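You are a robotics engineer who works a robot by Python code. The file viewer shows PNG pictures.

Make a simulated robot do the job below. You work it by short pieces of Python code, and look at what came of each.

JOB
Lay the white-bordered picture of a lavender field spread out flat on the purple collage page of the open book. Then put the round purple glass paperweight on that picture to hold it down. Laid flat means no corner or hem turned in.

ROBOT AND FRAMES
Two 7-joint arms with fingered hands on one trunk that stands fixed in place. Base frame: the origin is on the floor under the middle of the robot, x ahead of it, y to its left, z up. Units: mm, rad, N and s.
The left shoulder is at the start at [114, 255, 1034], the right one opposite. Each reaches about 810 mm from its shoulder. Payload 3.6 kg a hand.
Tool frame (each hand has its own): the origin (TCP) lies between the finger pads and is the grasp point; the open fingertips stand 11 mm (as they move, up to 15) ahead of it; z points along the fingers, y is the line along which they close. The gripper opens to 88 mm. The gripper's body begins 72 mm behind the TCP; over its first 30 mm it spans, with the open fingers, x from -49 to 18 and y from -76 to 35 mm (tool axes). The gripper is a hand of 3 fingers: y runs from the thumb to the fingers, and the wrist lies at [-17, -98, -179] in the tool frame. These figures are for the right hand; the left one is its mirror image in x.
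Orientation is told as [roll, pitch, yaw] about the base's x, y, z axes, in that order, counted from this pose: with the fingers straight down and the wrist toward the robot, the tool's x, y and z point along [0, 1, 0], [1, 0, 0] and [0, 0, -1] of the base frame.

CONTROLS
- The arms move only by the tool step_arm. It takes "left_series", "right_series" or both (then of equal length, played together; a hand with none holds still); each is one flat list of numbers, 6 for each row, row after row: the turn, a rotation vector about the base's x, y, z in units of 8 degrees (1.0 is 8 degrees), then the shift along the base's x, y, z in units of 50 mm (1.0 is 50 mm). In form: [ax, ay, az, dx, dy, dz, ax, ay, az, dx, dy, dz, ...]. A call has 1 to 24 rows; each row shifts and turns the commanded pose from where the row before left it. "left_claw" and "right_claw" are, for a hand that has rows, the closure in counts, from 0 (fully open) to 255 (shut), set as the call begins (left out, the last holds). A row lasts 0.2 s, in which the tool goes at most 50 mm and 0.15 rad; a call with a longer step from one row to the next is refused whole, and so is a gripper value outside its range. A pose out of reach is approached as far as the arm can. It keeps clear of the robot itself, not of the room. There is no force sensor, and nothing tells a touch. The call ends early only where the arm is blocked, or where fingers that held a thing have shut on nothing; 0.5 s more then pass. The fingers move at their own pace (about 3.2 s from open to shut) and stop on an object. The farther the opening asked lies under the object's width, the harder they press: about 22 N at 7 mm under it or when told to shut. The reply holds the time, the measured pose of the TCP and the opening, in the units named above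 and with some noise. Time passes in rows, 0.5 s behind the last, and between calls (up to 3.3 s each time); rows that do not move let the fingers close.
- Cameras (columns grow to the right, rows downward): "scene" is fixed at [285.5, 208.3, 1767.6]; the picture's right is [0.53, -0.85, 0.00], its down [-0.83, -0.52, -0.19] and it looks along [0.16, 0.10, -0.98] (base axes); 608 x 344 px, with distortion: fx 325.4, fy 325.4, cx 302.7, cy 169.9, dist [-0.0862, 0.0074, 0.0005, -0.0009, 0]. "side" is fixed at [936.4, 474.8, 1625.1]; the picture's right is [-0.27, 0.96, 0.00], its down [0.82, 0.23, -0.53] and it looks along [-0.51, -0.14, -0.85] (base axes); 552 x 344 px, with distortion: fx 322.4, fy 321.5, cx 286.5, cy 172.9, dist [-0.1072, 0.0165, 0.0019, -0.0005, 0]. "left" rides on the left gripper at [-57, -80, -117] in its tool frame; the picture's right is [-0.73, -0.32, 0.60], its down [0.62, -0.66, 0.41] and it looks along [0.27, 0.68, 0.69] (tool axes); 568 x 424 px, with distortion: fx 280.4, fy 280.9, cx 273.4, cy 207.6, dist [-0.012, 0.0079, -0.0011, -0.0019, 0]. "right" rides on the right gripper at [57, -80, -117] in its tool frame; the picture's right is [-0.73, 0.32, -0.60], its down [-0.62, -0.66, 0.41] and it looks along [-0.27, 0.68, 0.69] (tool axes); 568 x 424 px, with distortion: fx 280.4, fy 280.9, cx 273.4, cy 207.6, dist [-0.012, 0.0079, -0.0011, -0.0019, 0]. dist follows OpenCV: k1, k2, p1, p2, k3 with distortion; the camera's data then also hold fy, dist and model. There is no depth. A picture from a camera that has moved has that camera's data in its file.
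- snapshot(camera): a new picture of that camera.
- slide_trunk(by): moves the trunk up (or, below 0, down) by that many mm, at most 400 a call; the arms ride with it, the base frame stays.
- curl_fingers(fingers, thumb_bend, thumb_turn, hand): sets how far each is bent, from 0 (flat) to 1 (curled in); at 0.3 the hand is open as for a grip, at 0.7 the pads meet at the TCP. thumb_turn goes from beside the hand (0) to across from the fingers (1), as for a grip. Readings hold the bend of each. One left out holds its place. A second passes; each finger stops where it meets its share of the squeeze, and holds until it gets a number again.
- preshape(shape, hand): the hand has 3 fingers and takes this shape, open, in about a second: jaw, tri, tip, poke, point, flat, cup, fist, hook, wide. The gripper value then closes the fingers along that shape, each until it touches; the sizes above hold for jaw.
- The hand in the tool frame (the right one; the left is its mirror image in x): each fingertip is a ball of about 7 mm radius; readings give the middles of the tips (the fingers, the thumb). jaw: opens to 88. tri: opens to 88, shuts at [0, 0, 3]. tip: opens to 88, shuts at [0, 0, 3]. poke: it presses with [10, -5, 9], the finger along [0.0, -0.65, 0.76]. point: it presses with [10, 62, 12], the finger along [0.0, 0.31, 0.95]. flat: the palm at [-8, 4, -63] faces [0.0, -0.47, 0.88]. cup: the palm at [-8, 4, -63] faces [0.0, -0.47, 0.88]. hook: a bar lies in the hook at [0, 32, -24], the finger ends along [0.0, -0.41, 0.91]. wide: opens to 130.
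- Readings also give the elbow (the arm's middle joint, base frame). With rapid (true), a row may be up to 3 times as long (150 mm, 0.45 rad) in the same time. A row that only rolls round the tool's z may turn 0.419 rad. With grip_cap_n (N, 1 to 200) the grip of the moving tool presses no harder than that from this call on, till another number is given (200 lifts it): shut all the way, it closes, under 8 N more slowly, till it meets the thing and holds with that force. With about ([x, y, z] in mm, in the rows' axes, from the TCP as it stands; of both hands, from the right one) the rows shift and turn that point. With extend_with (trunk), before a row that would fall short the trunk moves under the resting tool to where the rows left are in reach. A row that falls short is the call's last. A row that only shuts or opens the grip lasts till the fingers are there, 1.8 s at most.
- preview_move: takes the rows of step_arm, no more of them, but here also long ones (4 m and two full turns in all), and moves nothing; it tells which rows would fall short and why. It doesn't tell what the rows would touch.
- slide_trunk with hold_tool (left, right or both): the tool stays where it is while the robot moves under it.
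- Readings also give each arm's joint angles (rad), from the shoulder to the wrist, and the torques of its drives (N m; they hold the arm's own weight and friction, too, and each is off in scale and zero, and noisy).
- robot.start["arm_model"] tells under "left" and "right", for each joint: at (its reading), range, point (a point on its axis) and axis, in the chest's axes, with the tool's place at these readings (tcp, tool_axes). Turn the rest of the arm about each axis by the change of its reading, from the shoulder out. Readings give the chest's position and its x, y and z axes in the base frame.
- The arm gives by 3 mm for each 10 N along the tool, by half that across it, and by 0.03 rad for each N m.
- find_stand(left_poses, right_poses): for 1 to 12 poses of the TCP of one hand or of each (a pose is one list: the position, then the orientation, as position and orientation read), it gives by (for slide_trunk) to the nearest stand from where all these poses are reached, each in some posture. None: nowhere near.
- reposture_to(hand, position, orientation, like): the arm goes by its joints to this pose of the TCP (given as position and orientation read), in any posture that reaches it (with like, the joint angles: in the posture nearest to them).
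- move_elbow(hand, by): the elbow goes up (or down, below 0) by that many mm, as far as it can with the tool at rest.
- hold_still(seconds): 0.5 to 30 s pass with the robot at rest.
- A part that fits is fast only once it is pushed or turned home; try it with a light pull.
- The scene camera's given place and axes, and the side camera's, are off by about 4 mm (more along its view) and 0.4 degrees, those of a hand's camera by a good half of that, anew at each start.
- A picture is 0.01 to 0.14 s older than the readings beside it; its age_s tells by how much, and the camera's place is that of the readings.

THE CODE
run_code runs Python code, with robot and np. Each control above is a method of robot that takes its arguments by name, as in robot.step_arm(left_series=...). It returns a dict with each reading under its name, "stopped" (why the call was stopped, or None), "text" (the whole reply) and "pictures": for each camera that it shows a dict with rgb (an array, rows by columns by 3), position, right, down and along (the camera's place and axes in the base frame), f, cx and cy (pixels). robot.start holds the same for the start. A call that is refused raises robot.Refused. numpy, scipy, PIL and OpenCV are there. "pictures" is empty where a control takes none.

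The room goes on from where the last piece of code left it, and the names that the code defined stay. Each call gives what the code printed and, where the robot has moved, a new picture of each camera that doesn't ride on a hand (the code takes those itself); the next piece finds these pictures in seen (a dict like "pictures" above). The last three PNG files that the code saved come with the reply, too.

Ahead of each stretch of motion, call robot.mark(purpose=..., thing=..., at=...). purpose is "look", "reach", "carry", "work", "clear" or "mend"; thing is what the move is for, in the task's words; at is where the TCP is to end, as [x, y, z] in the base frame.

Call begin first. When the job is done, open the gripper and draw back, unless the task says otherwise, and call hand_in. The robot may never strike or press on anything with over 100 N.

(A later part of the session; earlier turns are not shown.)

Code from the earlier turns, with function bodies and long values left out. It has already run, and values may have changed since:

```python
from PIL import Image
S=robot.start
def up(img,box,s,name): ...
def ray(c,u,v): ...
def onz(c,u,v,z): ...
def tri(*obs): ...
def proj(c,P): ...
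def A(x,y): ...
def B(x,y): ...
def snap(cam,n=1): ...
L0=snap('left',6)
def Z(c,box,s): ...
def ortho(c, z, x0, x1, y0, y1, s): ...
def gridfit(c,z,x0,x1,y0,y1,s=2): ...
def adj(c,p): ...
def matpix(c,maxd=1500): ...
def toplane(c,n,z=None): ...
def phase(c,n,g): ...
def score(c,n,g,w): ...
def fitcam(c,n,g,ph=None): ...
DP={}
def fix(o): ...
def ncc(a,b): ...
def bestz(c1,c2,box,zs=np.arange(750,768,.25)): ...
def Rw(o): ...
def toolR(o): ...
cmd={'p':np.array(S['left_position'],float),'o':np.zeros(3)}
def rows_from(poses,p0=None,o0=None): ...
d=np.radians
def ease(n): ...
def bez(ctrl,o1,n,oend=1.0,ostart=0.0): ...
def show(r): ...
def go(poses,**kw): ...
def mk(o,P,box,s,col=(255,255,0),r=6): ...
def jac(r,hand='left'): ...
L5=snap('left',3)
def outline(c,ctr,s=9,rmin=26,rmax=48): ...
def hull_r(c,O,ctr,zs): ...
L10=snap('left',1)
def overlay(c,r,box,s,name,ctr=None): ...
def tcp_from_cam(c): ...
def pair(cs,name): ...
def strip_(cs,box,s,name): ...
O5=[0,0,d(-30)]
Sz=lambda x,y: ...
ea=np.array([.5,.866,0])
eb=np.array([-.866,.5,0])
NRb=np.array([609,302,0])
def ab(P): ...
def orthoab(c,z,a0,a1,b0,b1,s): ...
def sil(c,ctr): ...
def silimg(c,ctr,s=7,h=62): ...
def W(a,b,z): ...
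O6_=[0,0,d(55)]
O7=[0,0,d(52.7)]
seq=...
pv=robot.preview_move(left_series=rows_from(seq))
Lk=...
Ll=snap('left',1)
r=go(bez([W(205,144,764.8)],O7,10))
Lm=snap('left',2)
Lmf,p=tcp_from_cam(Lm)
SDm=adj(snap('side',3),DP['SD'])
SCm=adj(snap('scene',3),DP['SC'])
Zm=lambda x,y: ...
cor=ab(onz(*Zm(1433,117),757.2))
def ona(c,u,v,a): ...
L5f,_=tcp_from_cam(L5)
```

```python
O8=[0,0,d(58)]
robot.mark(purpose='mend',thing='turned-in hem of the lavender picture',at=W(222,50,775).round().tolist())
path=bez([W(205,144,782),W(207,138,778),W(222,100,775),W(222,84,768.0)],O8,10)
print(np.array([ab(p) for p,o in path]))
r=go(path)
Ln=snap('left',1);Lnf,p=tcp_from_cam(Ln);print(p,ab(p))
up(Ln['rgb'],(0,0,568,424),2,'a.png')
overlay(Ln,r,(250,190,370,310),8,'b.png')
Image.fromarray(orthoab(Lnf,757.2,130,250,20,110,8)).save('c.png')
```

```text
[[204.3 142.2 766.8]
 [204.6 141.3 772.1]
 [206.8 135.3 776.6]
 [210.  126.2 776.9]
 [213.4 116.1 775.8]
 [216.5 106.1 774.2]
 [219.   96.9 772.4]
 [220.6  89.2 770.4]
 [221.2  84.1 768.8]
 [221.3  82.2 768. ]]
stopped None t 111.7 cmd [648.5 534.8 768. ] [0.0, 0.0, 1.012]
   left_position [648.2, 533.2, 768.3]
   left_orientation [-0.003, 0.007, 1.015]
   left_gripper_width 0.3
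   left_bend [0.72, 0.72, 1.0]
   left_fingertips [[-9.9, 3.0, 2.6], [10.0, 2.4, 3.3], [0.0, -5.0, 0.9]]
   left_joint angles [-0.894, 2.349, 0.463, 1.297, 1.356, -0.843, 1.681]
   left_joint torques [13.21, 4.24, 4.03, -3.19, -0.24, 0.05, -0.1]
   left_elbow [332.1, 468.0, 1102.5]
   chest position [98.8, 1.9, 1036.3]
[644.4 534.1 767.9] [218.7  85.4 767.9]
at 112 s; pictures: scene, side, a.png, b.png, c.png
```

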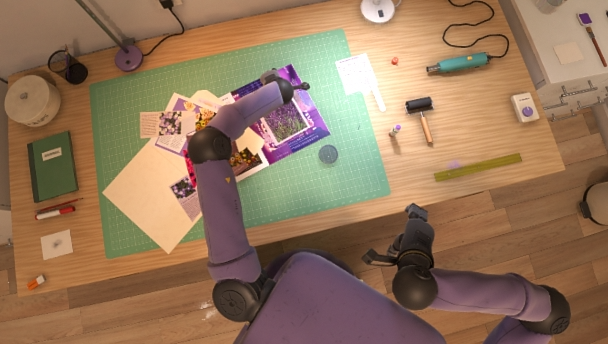

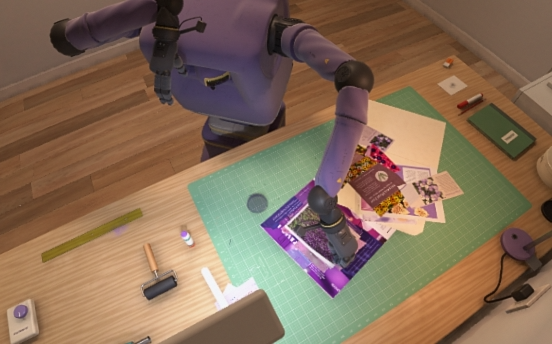

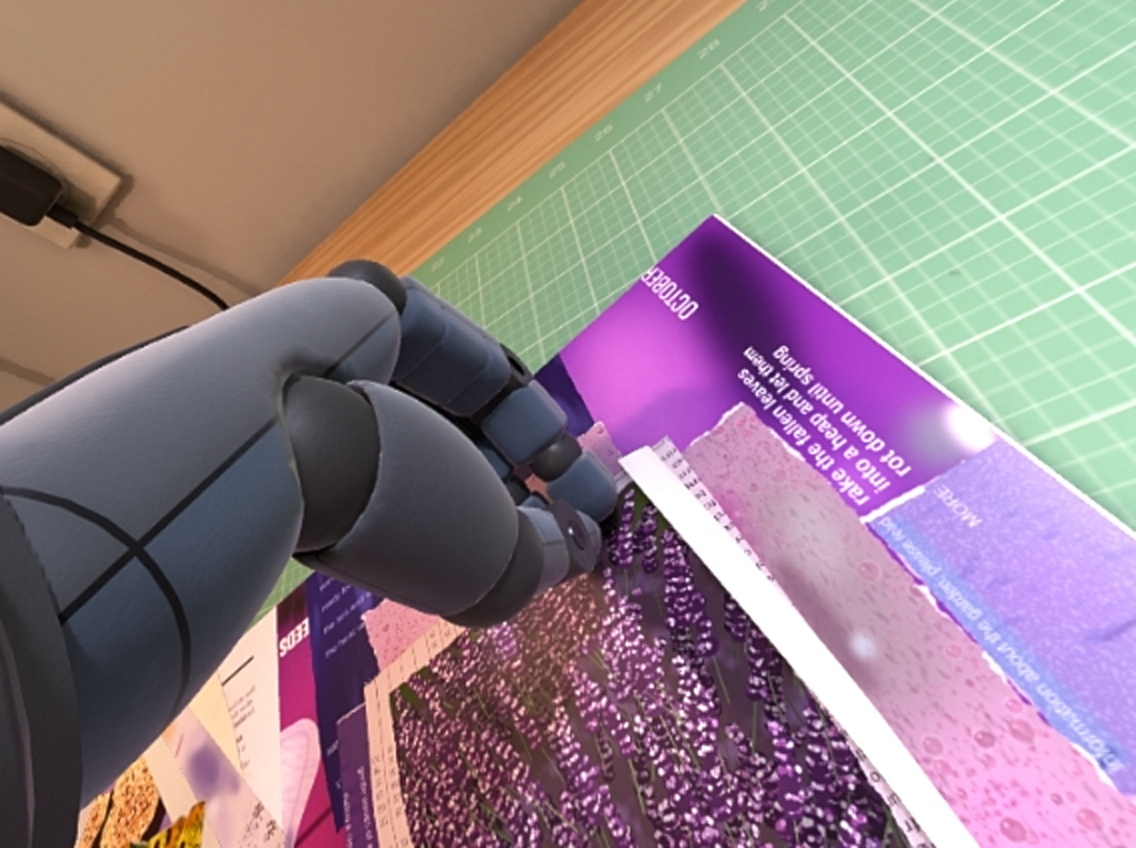

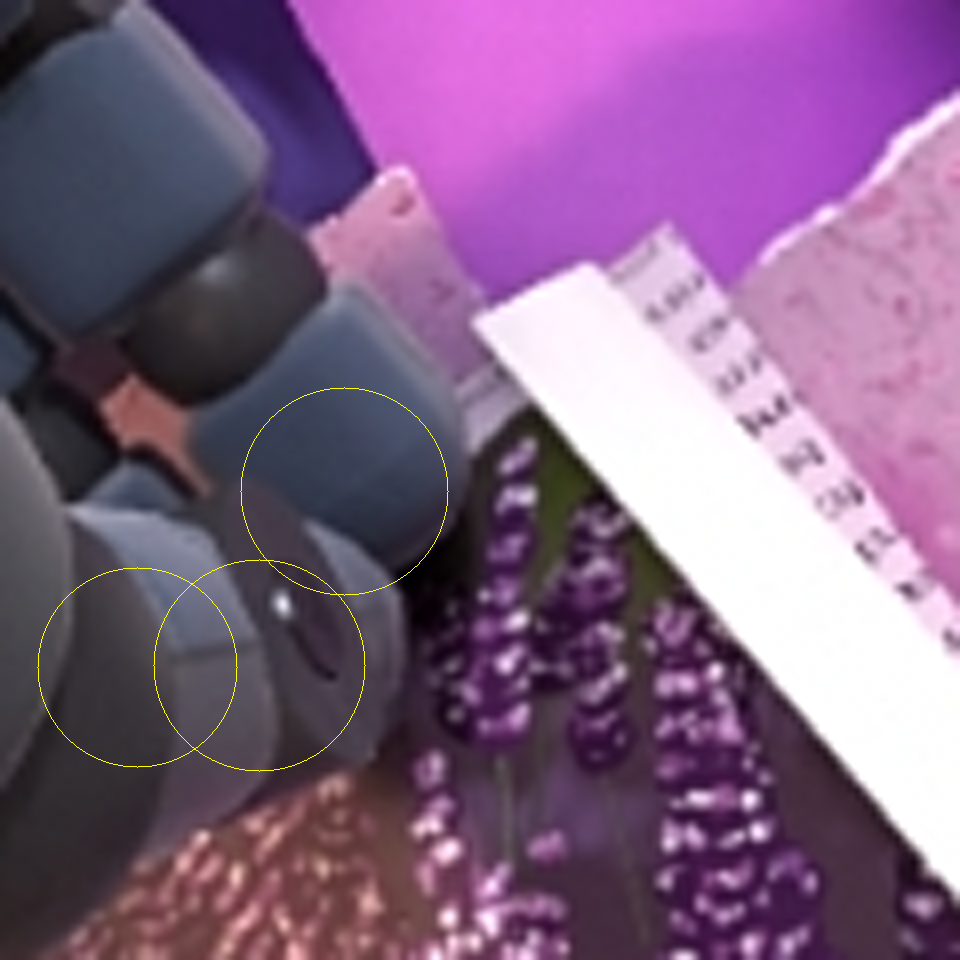

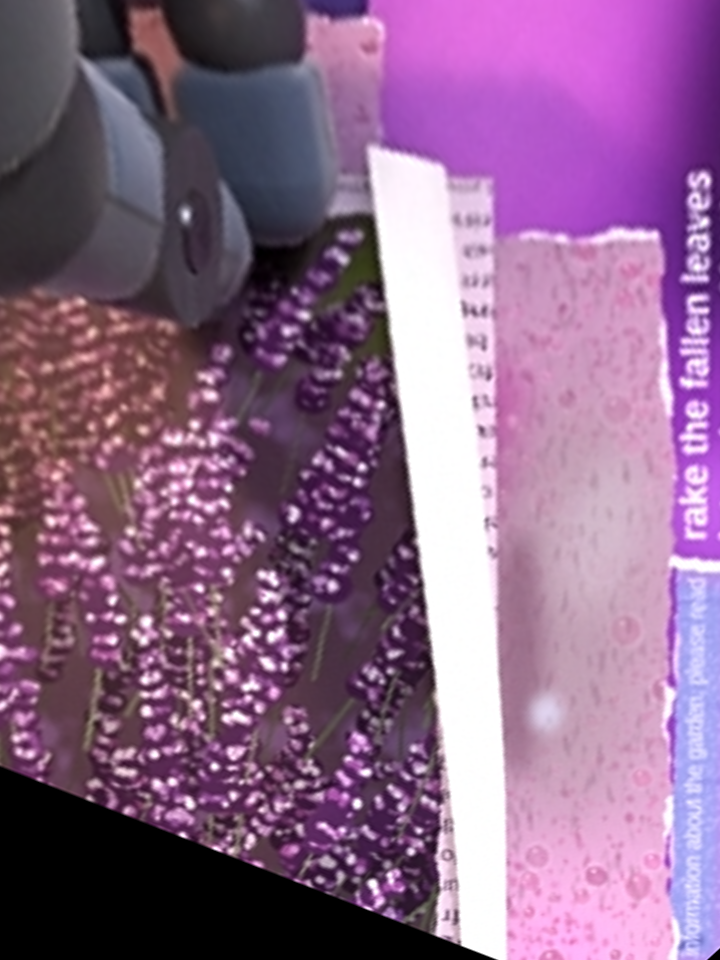

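```python
path=[(W(a,b,z),O8) for a,b,z in [(221,82,768),(220.5,79.5,768),(220.5,77.5,769),(220.5,75.5,771),(220.5,73.3,773),(220.5,70.5,775),(220.5,67,776.5),(220.5,62,777),(220.5,57,776.7),(220.5,53,775.7),(220.5,51,775)]]
r=go(path)
Lo=snap('left',1);Lof,p=tcp_from_cam(Lo);print(p,ab(p))
up(Lo['rgb'],(0,0,568,424),2,'a.png')
SDo=adj(snap('side',2),DP['SD']);SCo=adj(snap('scene',2),DP['SC'])
Image.fromarray(np.hstack([orthoab(c,757,-10,295,-10,240,2.4) for c in (SDo,SCo,Lof)])).save('c.png')
```

```text
stopped None t 114.4 cmd [676.3 517.  775. ] [0.0, 0.0, 1.012]
   left_position [676.2, 516.2, 774.2]
   left_orientation [-0.003, 0.007, 1.015]
   left_gripper_width 0.3
   left_bend [0.72, 0.68, 1.0]
   left_fingertips [[-9.9, 3.0, 2.6], [10.0, 2.4, 3.3], [0.0, -5.0, 0.9]]
   left_joint angles [-0.949, 2.428, 0.515, 1.185, 1.438, -0.864, 1.623]
   left_joint torques [14.78, 3.22, 3.63, -3.09, -0.38, 0.03, -0.03]
   left_elbow [351.3, 447.3, 1100.6]
   chest position [99.0, 1.8, 1036.3]
[671.9 516.2 774.6] [216.9  52.6 774.6]
at 114 s; pictures: scene, side, a.png, c.png
```

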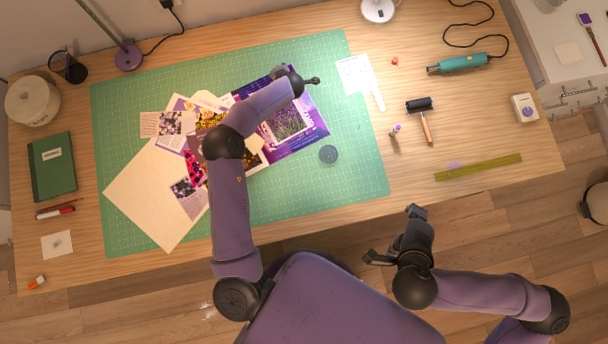

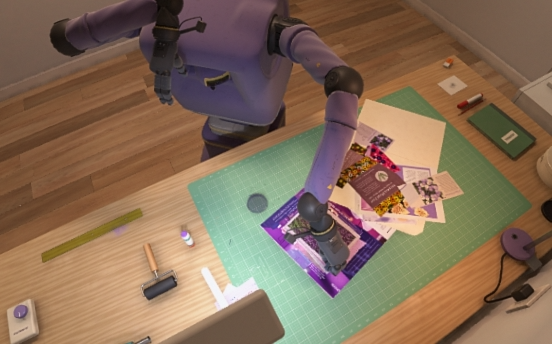

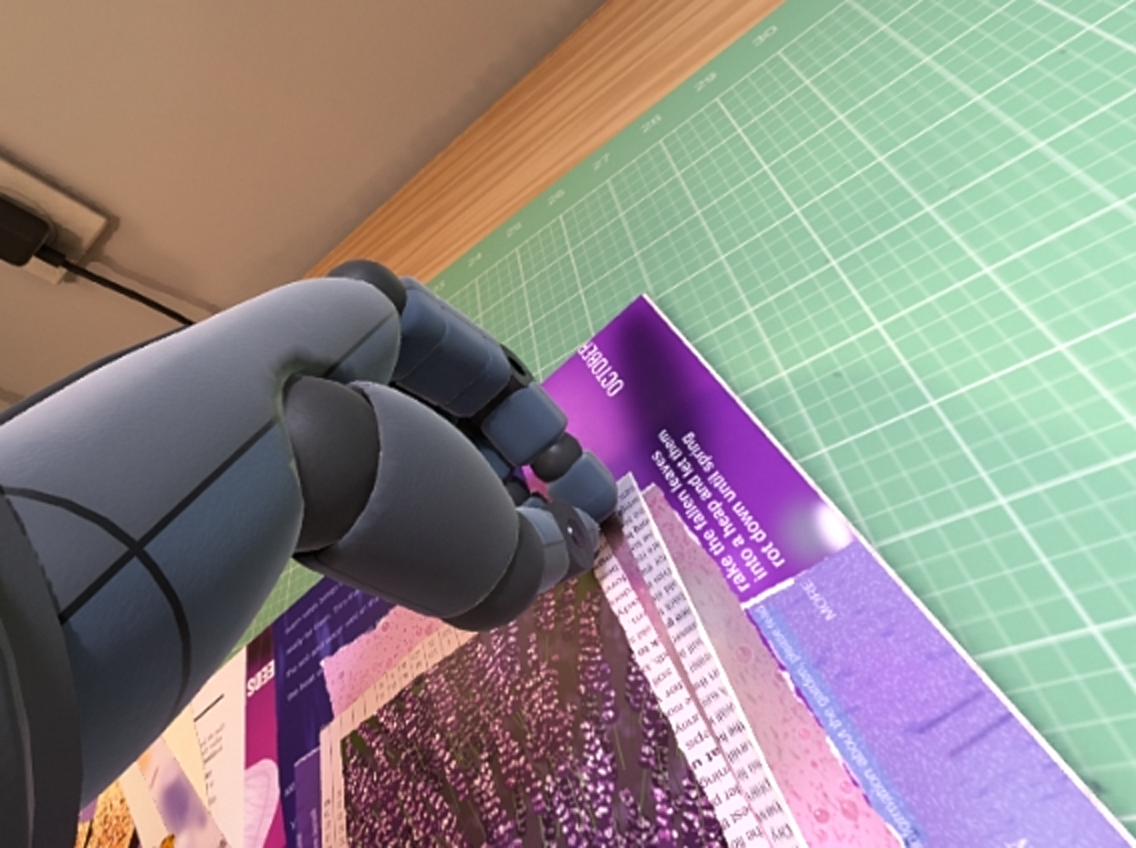

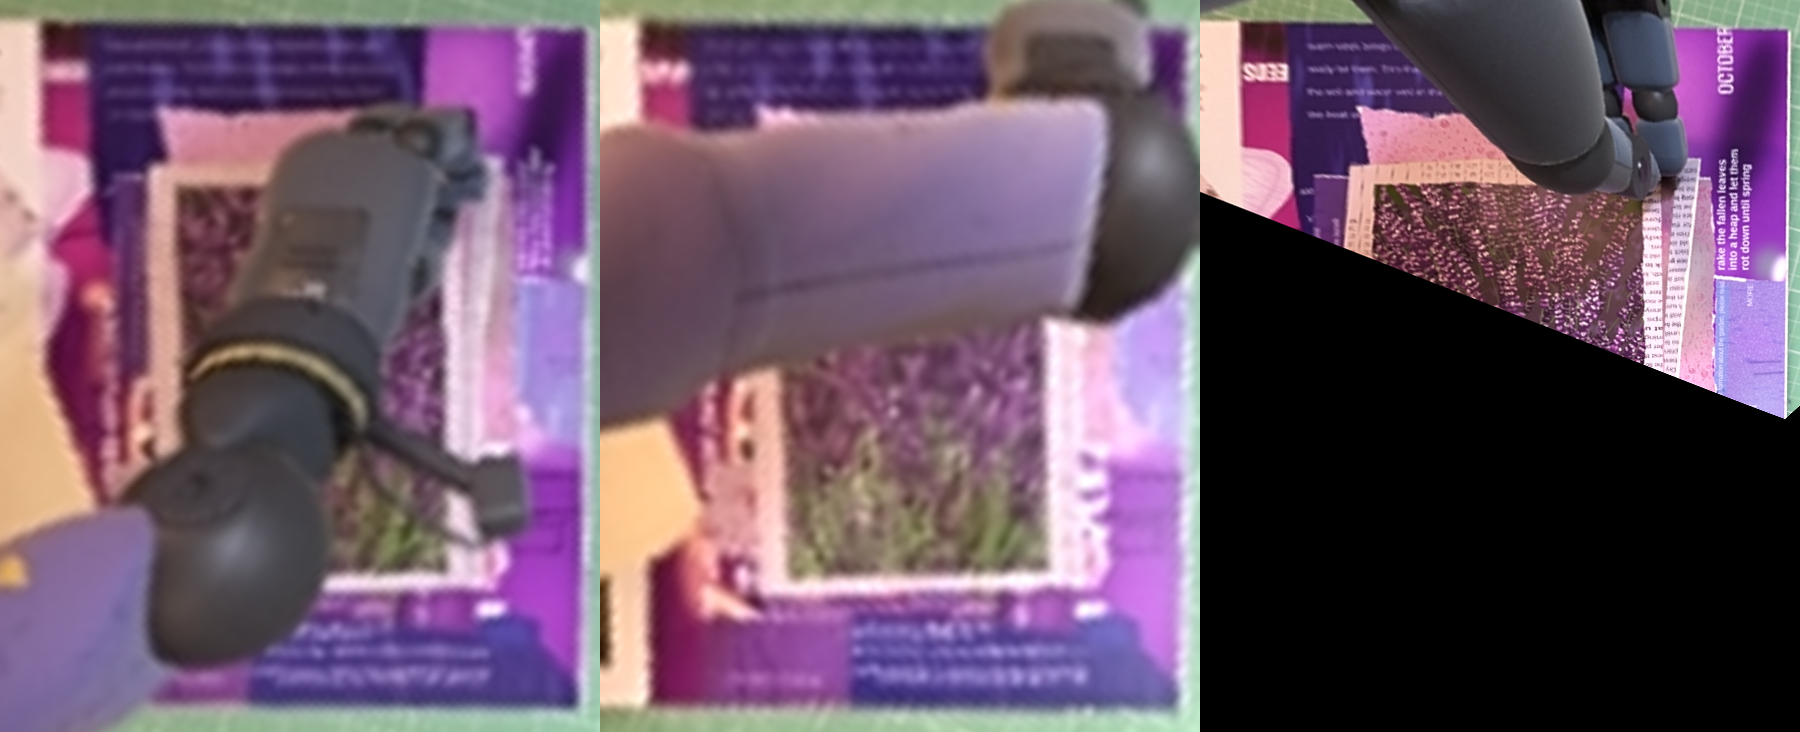

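```python
robot.mark(purpose='reach',thing='round purple glass paperweight',at=[547,272,766])
path=bez([cmd['p']+[0,0,55],[640,460,850],[552,282,860],[547.3,272.3,812]],O5,18,ostart=.03,oend=.95)
rr=np.array(rows_from(path)).reshape(-1,6);print(np.linalg.norm(rr[:,:3],axis=1).max()*d(8))
pv=robot.preview_move(left_series=rows_from(path));print(pv['text'])
r=go(path,left_claw=48)
Lp=snap('left',1);SDp=adj(snap('side',3),DP['SD']);SCp=adj(snap('scene',3),DP['SC'])
Image.fromarray(silimg(Lp,r['left_position'][:2]+[753])).save('a.png')
Image.fromarray(np.hstack([orthoab(c,757,-10,295,-10,240,3) for c in (SDp,SCp)])).save('c.png')
```

```text
0.1385479354926017
every row is in reach
left fingertips at the last pose, as now bent (base frame): [[545.0, 261.0, 810.0], [555.0, 278.0, 810.0], [543.0, 273.0, 812.0]]
stopped None t 118.3 cmd [547.3 272.3 812. ] [0.0, 0.0, -0.524]
   left_position [547.1, 271.9, 813.6]
   left_orientation [-0.004, 0.001, -0.523]
   left_gripper_width 71.3
   left_bend [0.38, 0.38, 0.98]
   left_fingertips [[-9.8, 43.5, 3.6], [10.7, 43.2, 3.6], [0.4, -44.1, 2.2]]
   left_joint angles [-0.592, 2.217, 0.496, 2.044, 1.314, -0.414, 0.677]
   left_joint torques [10.49, 4.26, 5.34, -1.22, -0.11, 0.41, -0.03]
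   left_elbow [282.3, 497.8, 1149.3]
   chest position [98.6, 1.7, 1036.3]
at 118 s; pictures: scene, side, a.png, c.png
```

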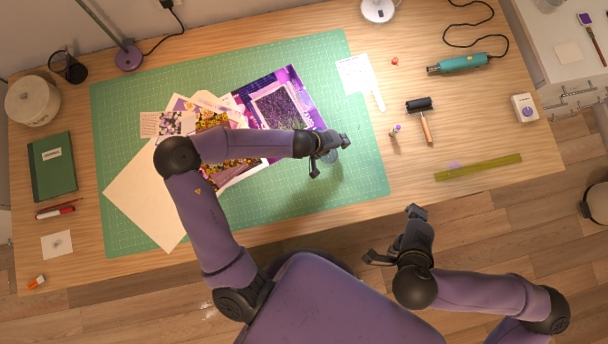

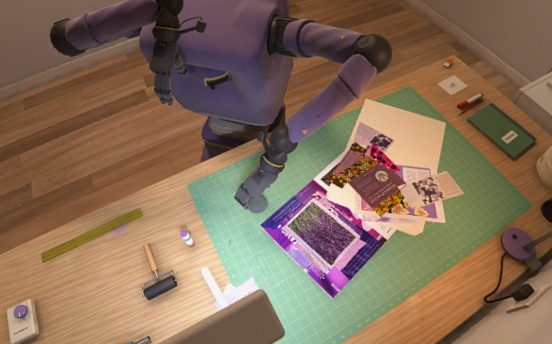

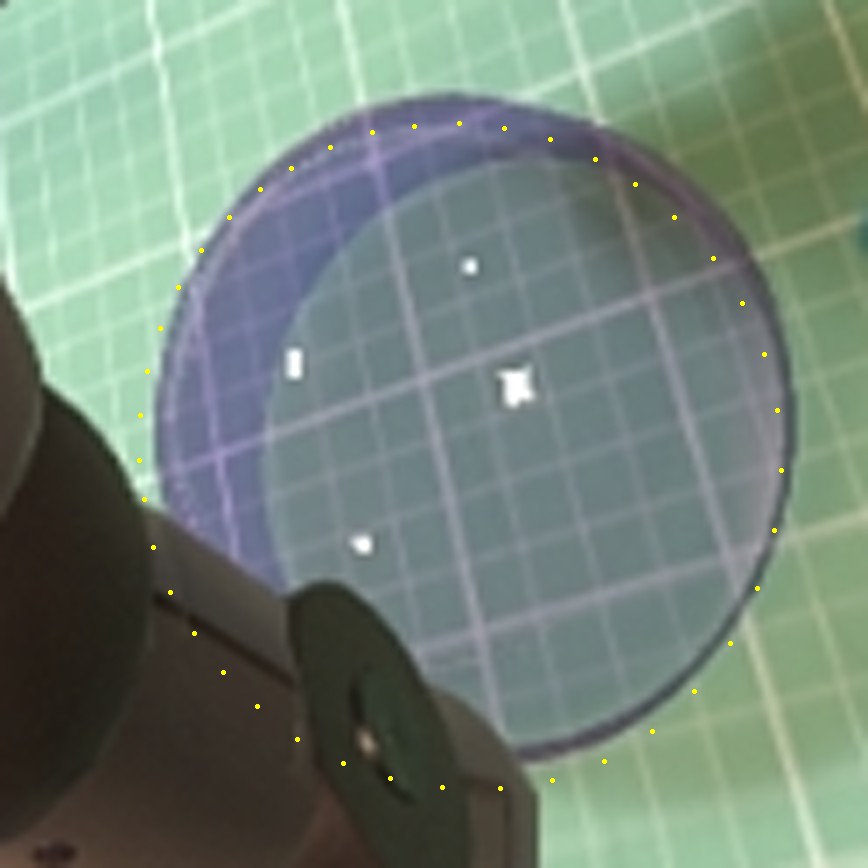

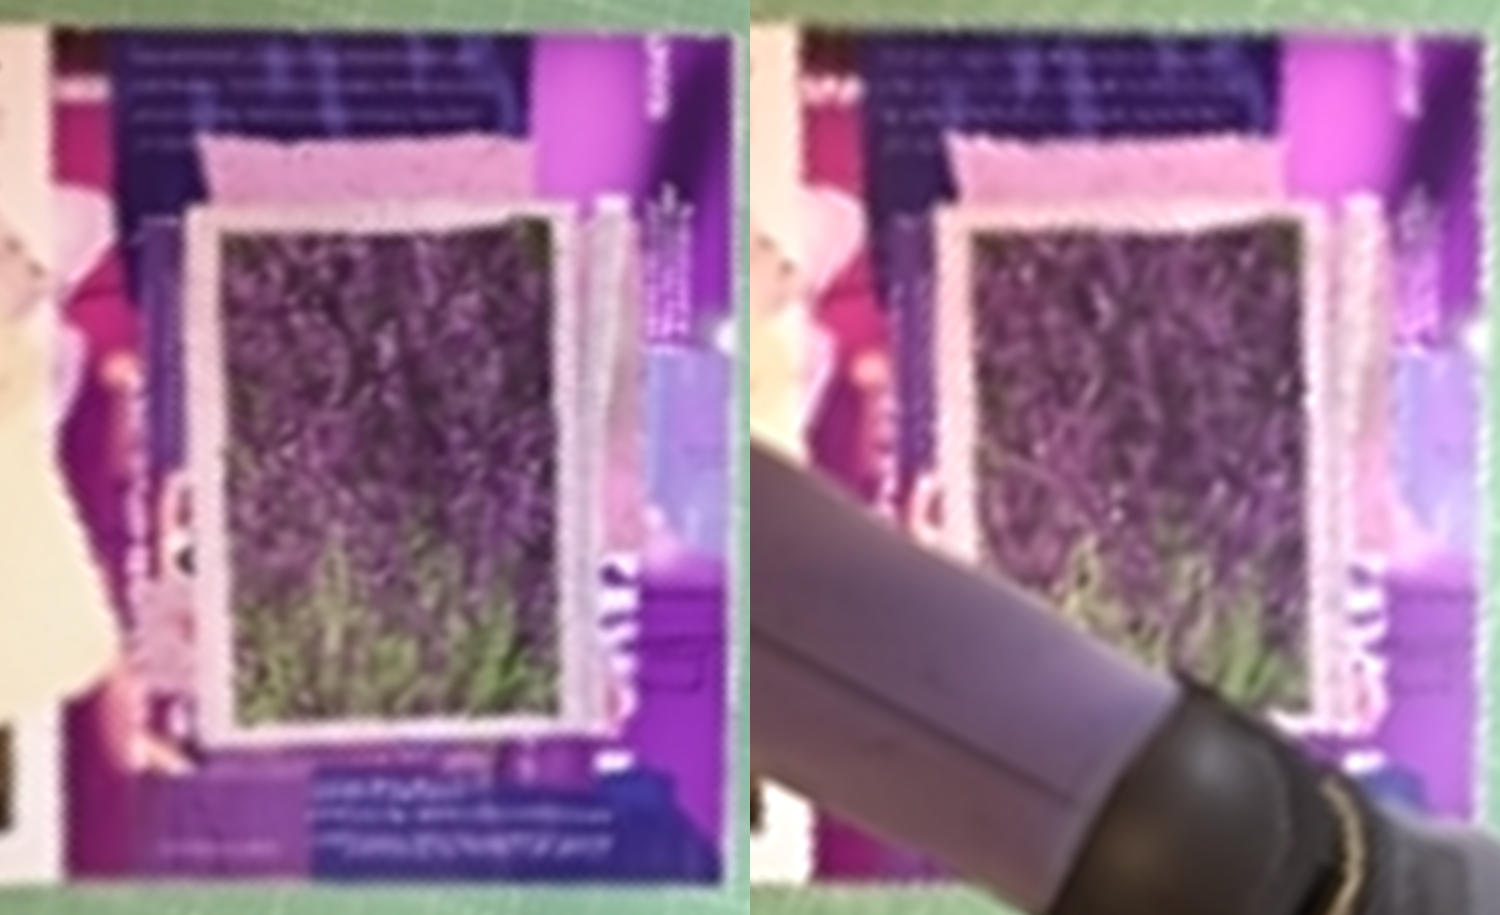

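```python
P0=np.array(r['left_position'][:2]+[763]);uv=proj(Lp,P0)[0]
P1=onz(Lp,uv[0]+16/7,uv[1]-33/7,763);print(P1,P1-P0)
r=go(bez([[P1[0],P1[1]+1.0,790],[P1[0]-.3,P1[1]+1.2,765.5]],O5,7))
Lq=snap('left',1)
pair((L10,Lq),'a.png')
Image.fromarray(silimg(Lq,r['left_position'][:2]+[753])).save('b.png')
def tcp_from_cam2(c,ph=(1.5,24.0)):
    n,g=matpix(c,300);dp=fitcam(c,n,g,np.array(ph));cf=adj(c,dp)
    R0_=np.stack([L0['right'],L0['down'],L0['along']])@toolR(S['left_orientation'])
    Rt=np.stack([cf['right'],cf['down'],cf['along']],1)@R0_
    return cf,cf['position']-Rt@np.array([-57,-80,-117.])
print(tcp_from_cam2(Lq)[1])
```

```text
[547.2 268.5 763. ] [ 0.1 -3.4  0. ]
stopped None t 120.0 cmd [546.9 269.7 765.5] [0.0, 0.0, -0.524]
   left_position [546.2, 268.7, 766.9]
   left_orientation [-0.006, 0.001, -0.521]
   left_gripper_width 71.3
   left_bend [0.38, 0.38, 0.98]
   left_fingertips [[-9.8, 43.5, 3.6], [10.7, 43.2, 3.6], [0.4, -44.1, 2.2]]
   left_joint angles [-0.782, 2.204, 0.572, 2.014, 1.054, -0.403, 0.859]
   left_joint torques [10.8, 3.19, 5.43, -0.71, -0.19, 0.33, -0.05]
   left_elbow [298.3, 495.3, 1114.8]
   chest position [98.6, 1.7, 1036.3]
[546.  270.5 766.7]
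at 120 s; pictures: scene, side, a.png, b.png
```

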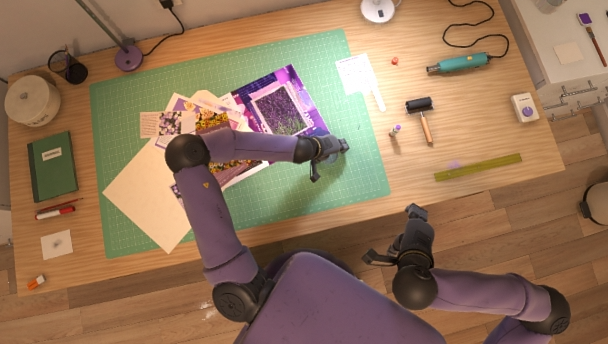

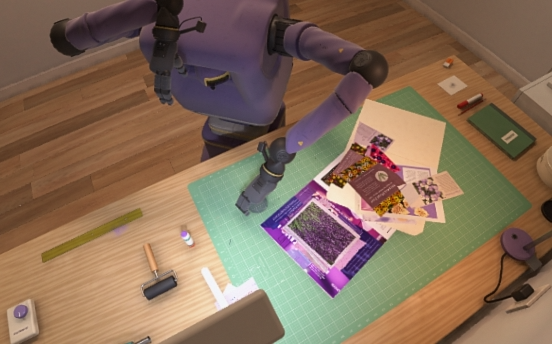

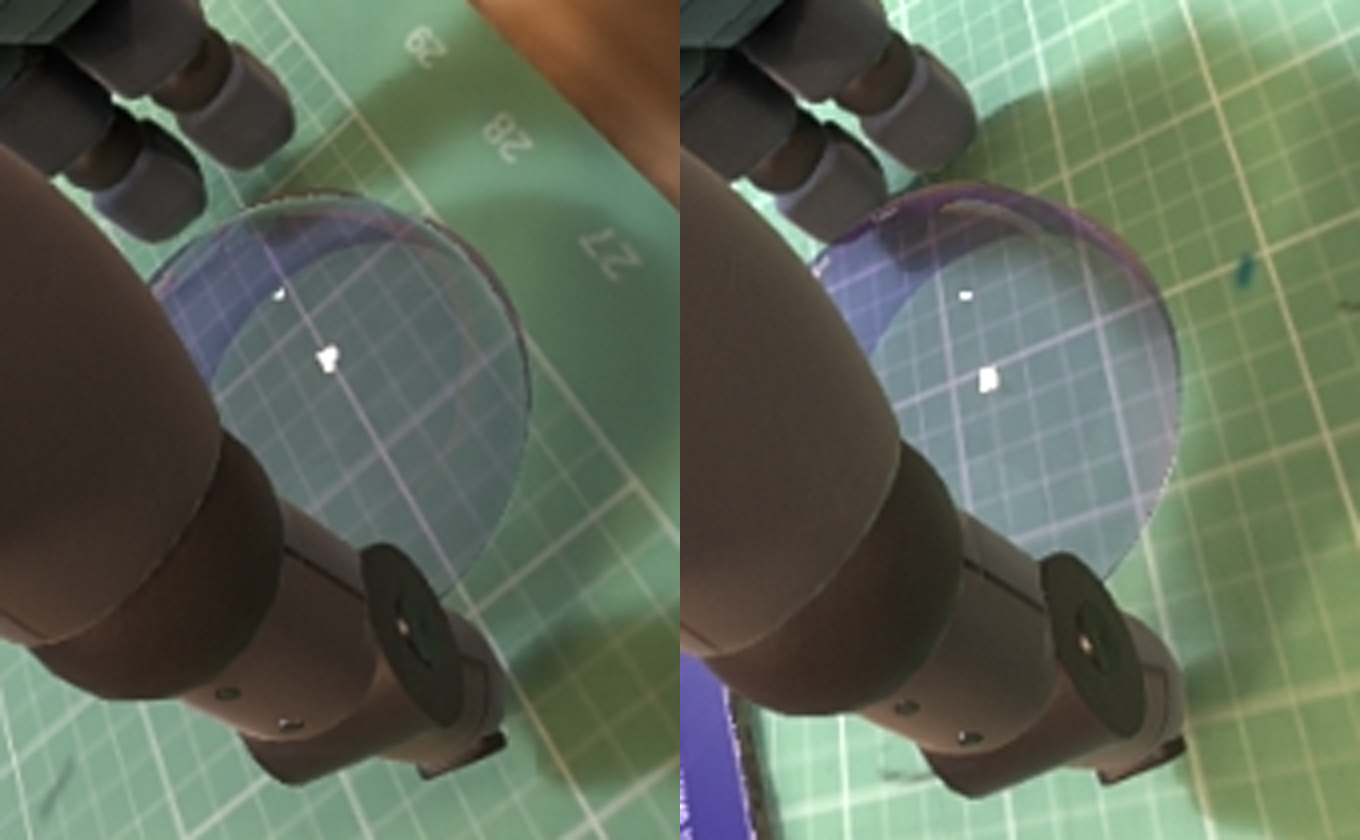

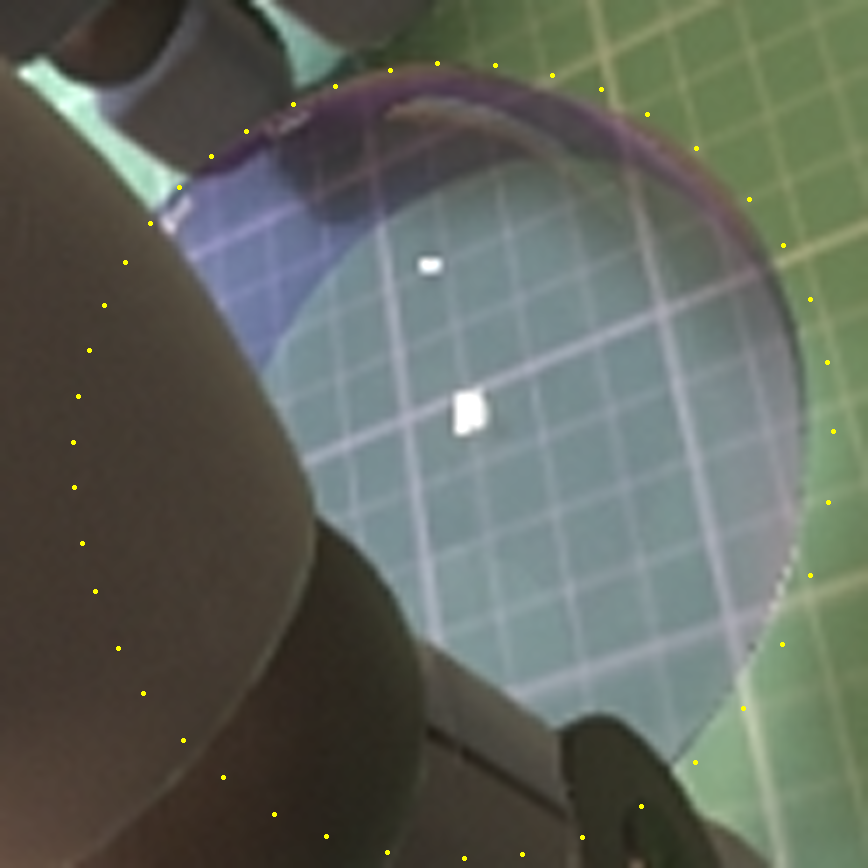

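```python
G=cmd['p']+1.5*ea+[0,0,-.3]
r=go([(G,O5),(G,O5),(G,O5),(G,O5),(G,O5)],left_claw=108,grip_cap_n=7)
Lr=snap('left',1);pg=tcp_from_cam2(Lr)[1];print(pg)
if 52.5<r['left_gripper_width']<57:
    TG=W(130,64,771.0)
    robot.mark(purpose='carry',thing='round purple glass paperweight',at=TG.round().tolist())
    path=bez([G+[0,0,30],G+[0,0,48],TG+[0,0,44],TG+[0,0,28],TG],O5,22)
    r=go(path)
    Ls=snap('left',1);Lsf,p=tcp_from_cam2(Ls);print(p,ab(p),'base',753+p[2]-pg[2])
    pair((Lr,Ls),'a.png');up(Ls['rgb'],(0,0,568,424),2,'b.png')
    print(np.round(jac(r)[0],2).tolist())
```

```text
stopped None t 121.1 cmd [547.6 271.  765.2] [0.0, 0.0, -0.524]
   left_position [547.9, 269.0, 766.6]
   left_orientation [-0.004, 0.001, -0.523]
   left_gripper_width 57.0
   left_bend [0.46, 0.43, 0.99]
   left_fingertips [[-9.9, 34.8, 3.9], [10.0, 34.1, 3.2], [-0.3, -35.7, 2.6]]
   left_joint angles [-0.777, 2.204, 0.565, 2.011, 1.063, -0.396, 0.848]
   left_joint torques [10.88, 4.23, 4.6, -0.7, 0.02, 0.32, -0.08]
   left_elbow [295.2, 494.6, 1113.7]
   chest position [98.5, 1.7, 1036.3]
[546.4 272.4 766.1]
at 121 s; pictures: scene, side
```

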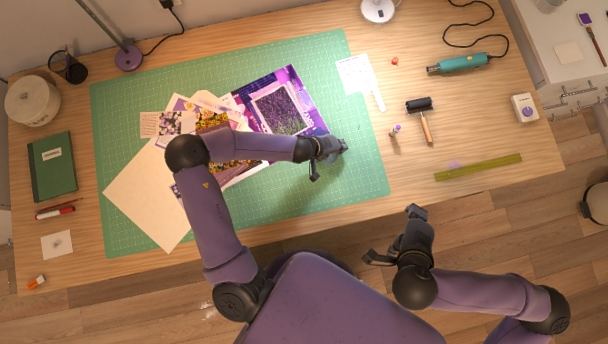

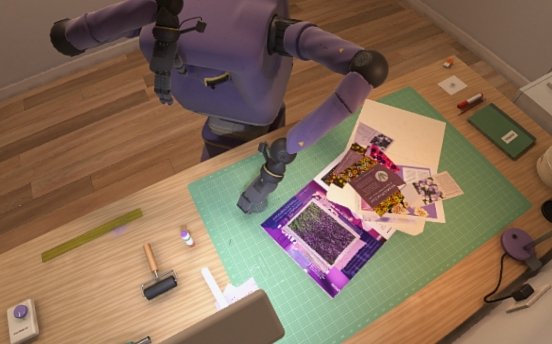

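```python
TG=W(130,64,770.7)
robot.mark(purpose='carry',thing='round purple glass paperweight',at=TG.round().tolist())
r=go(bez([G+[0,0,15]],O5,4))
Lr2=snap('left',1)
if 53<r['left_gripper_width']<57.5:
    path=bez([G+[3,8,42],TG+[0,0,40],TG+[0,0,26],TG],O5,19)
    r=go(path)
    Ls=snap('left',1);Lsf,p=tcp_from_cam2(Ls);print(p,ab(p),'base',753+p[2]-pg[2])
    pair((Lr,Ls),'a.png');up(Ls['rgb'],(0,0,568,424),2,'b.png')
    print(np.round(jac(r)[0],2).tolist())
else: pair((Lr,Lr2),'a.png')
```

```text
stopped None t 122.2 cmd [547.6 271.  780.2] [0.0, 0.0, -0.524]
   left_position [547.9, 270.3, 780.3]
   left_orientation [-0.004, 0.001, -0.523]
   left_gripper_width 55.7
   left_bend [0.46, 0.44, 0.99]
   left_fingertips [[-9.9, 34.8, 3.9], [10.0, 34.1, 3.2], [-0.3, -35.7, 2.6]]
   left_joint angles [-0.716, 2.213, 0.538, 2.023, 1.131, -0.396, 0.808]
   left_joint torques [11.7, 4.55, 5.9, -1.0, -0.07, 0.42, -0.03]
   left_elbow [291.5, 495.4, 1125.3]
   chest position [98.8, 1.7, 1036.3]
stopped None t 126.4 cmd [619.8 445.1 770.7] [0.0, 0.0, -0.524]
   left_position [620.8, 444.7, 770.6]
   left_orientation [-0.001, -0.002, -0.522]
   left_gripper_width 55.7
   left_bend [0.46, 0.44, 0.99]
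   left_fingertips [[-9.9, 34.8, 3.9], [10.0, 34.1, 3.2], [-0.3, -35.7, 2.6]]
   left_joint angles [-0.995, 2.042, 0.808, 1.381, 2.222, -0.562, -0.63]
   left_joint torques [12.14, 4.07, 6.37, -1.66, 0.28, 0.4, -0.05]
   left_elbow [276.0, 520.8, 1068.1]
   chest position [100.3, 0.9, 1037.2]
[619.  446.8 770.6] [130.4  63.8 770.6] base 757.5369261325654
[[0.26, 0.0, 0.5], [0.18, -0.39, 0.06], [0.26, -0.18, 0.37], [-0.16, -0.41, -0.08], [-0.0, -0.13, 0.04], [0.19, 0.03, 0.07], [-0.0, -0.03, 0.01]]
at 126 s; pictures: scene, side, a.png, b.png
```

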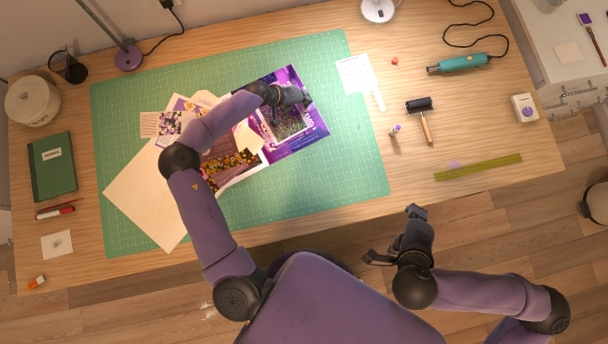

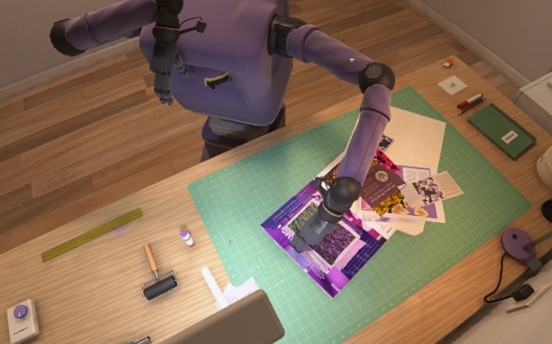

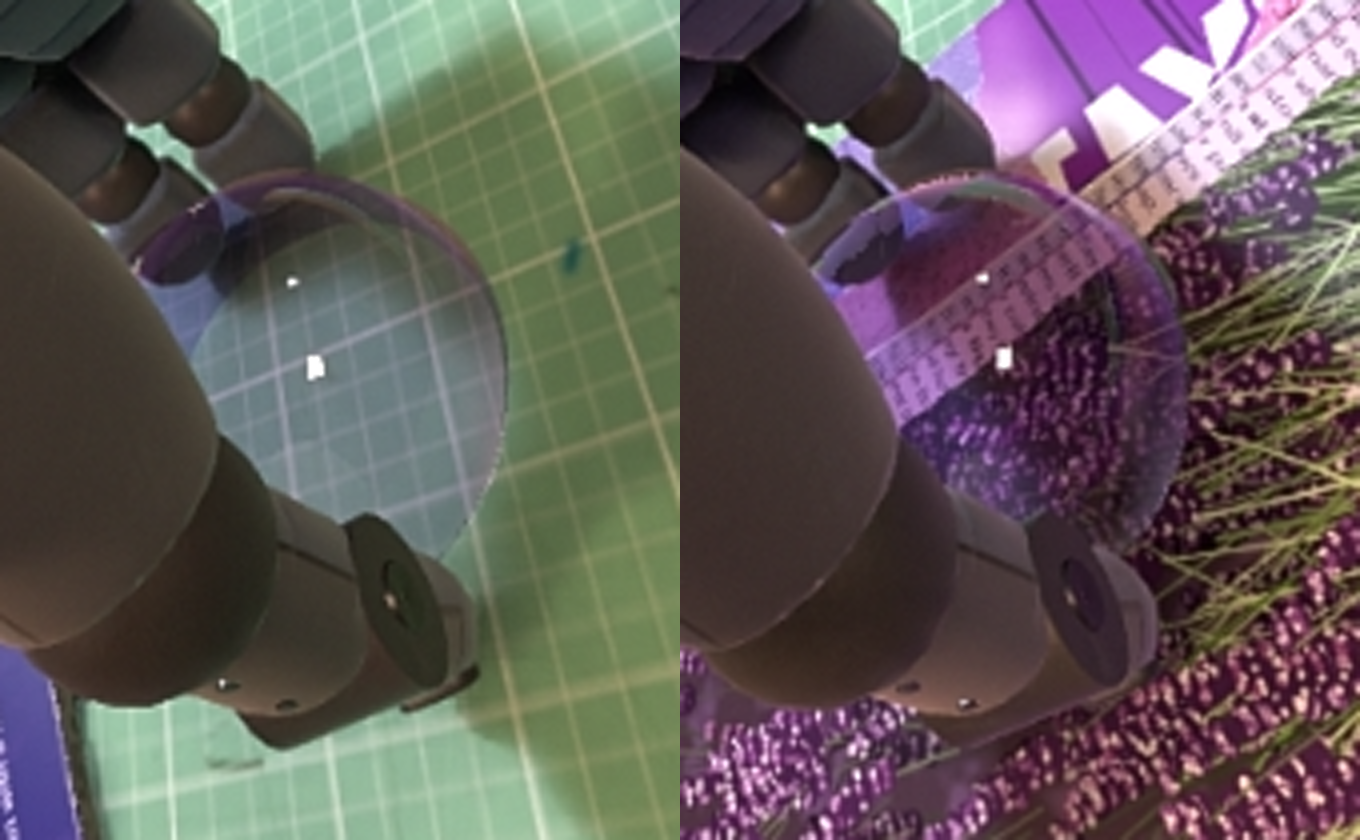

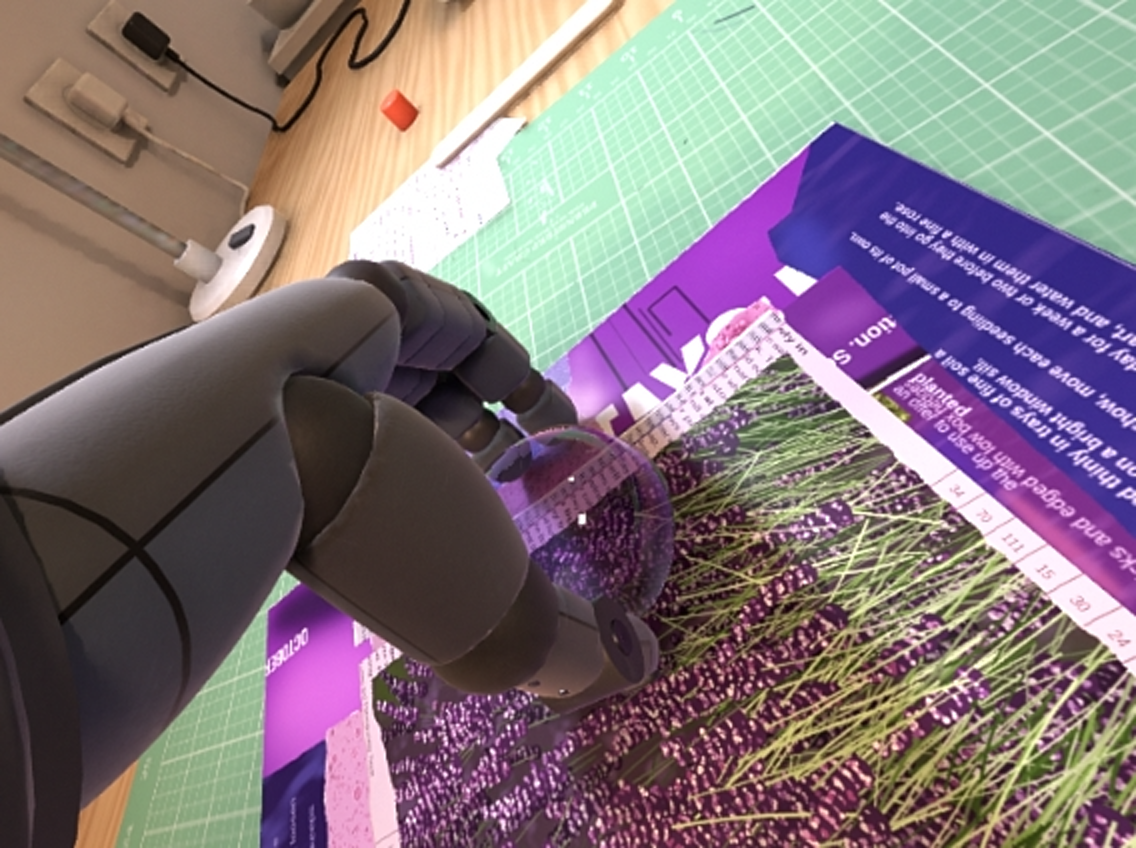

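```python
r=go(bez([TG+[0,0,-1.1]],O5,2))
Lt=snap('left',1);Lt2=snap('left',1);Ltf,p=tcp_from_cam2(Lt);print(p,ab(p),'base',753+p[2]-pg[2])
pair((Lt,Lt2),'a.png');up(Lt2['rgb'],(0,0,568,424),2,'b.png')
```

```text
stopped None t 126.9 cmd [619.8 445.1 769.6] [0.0, 0.0, -0.524]
   left_position [620.7, 444.5, 770.4]
   left_orientation [-0.001, -0.002, -0.522]
   left_gripper_width 55.7
   left_bend [0.46, 0.44, 0.99]
   left_fingertips [[-9.9, 34.8, 3.9], [10.0, 34.1, 3.2], [-0.3, -35.7, 2.6]]
   left_joint angles [-0.995, 2.042, 0.806, 1.381, 2.222, -0.56, -0.63]
   left_joint torques [12.09, 2.97, 5.7, -1.24, 0.14, 0.47, 0.0]
   left_elbow [276.0, 520.8, 1068.1]
   chest position [100.2, 0.8, 1037.2]
[623.3 442.2 772.1] [128.6  57.7 772.1] base 758.9902243163995
at 127 s; pictures: scene, side, a.png, b.png
```

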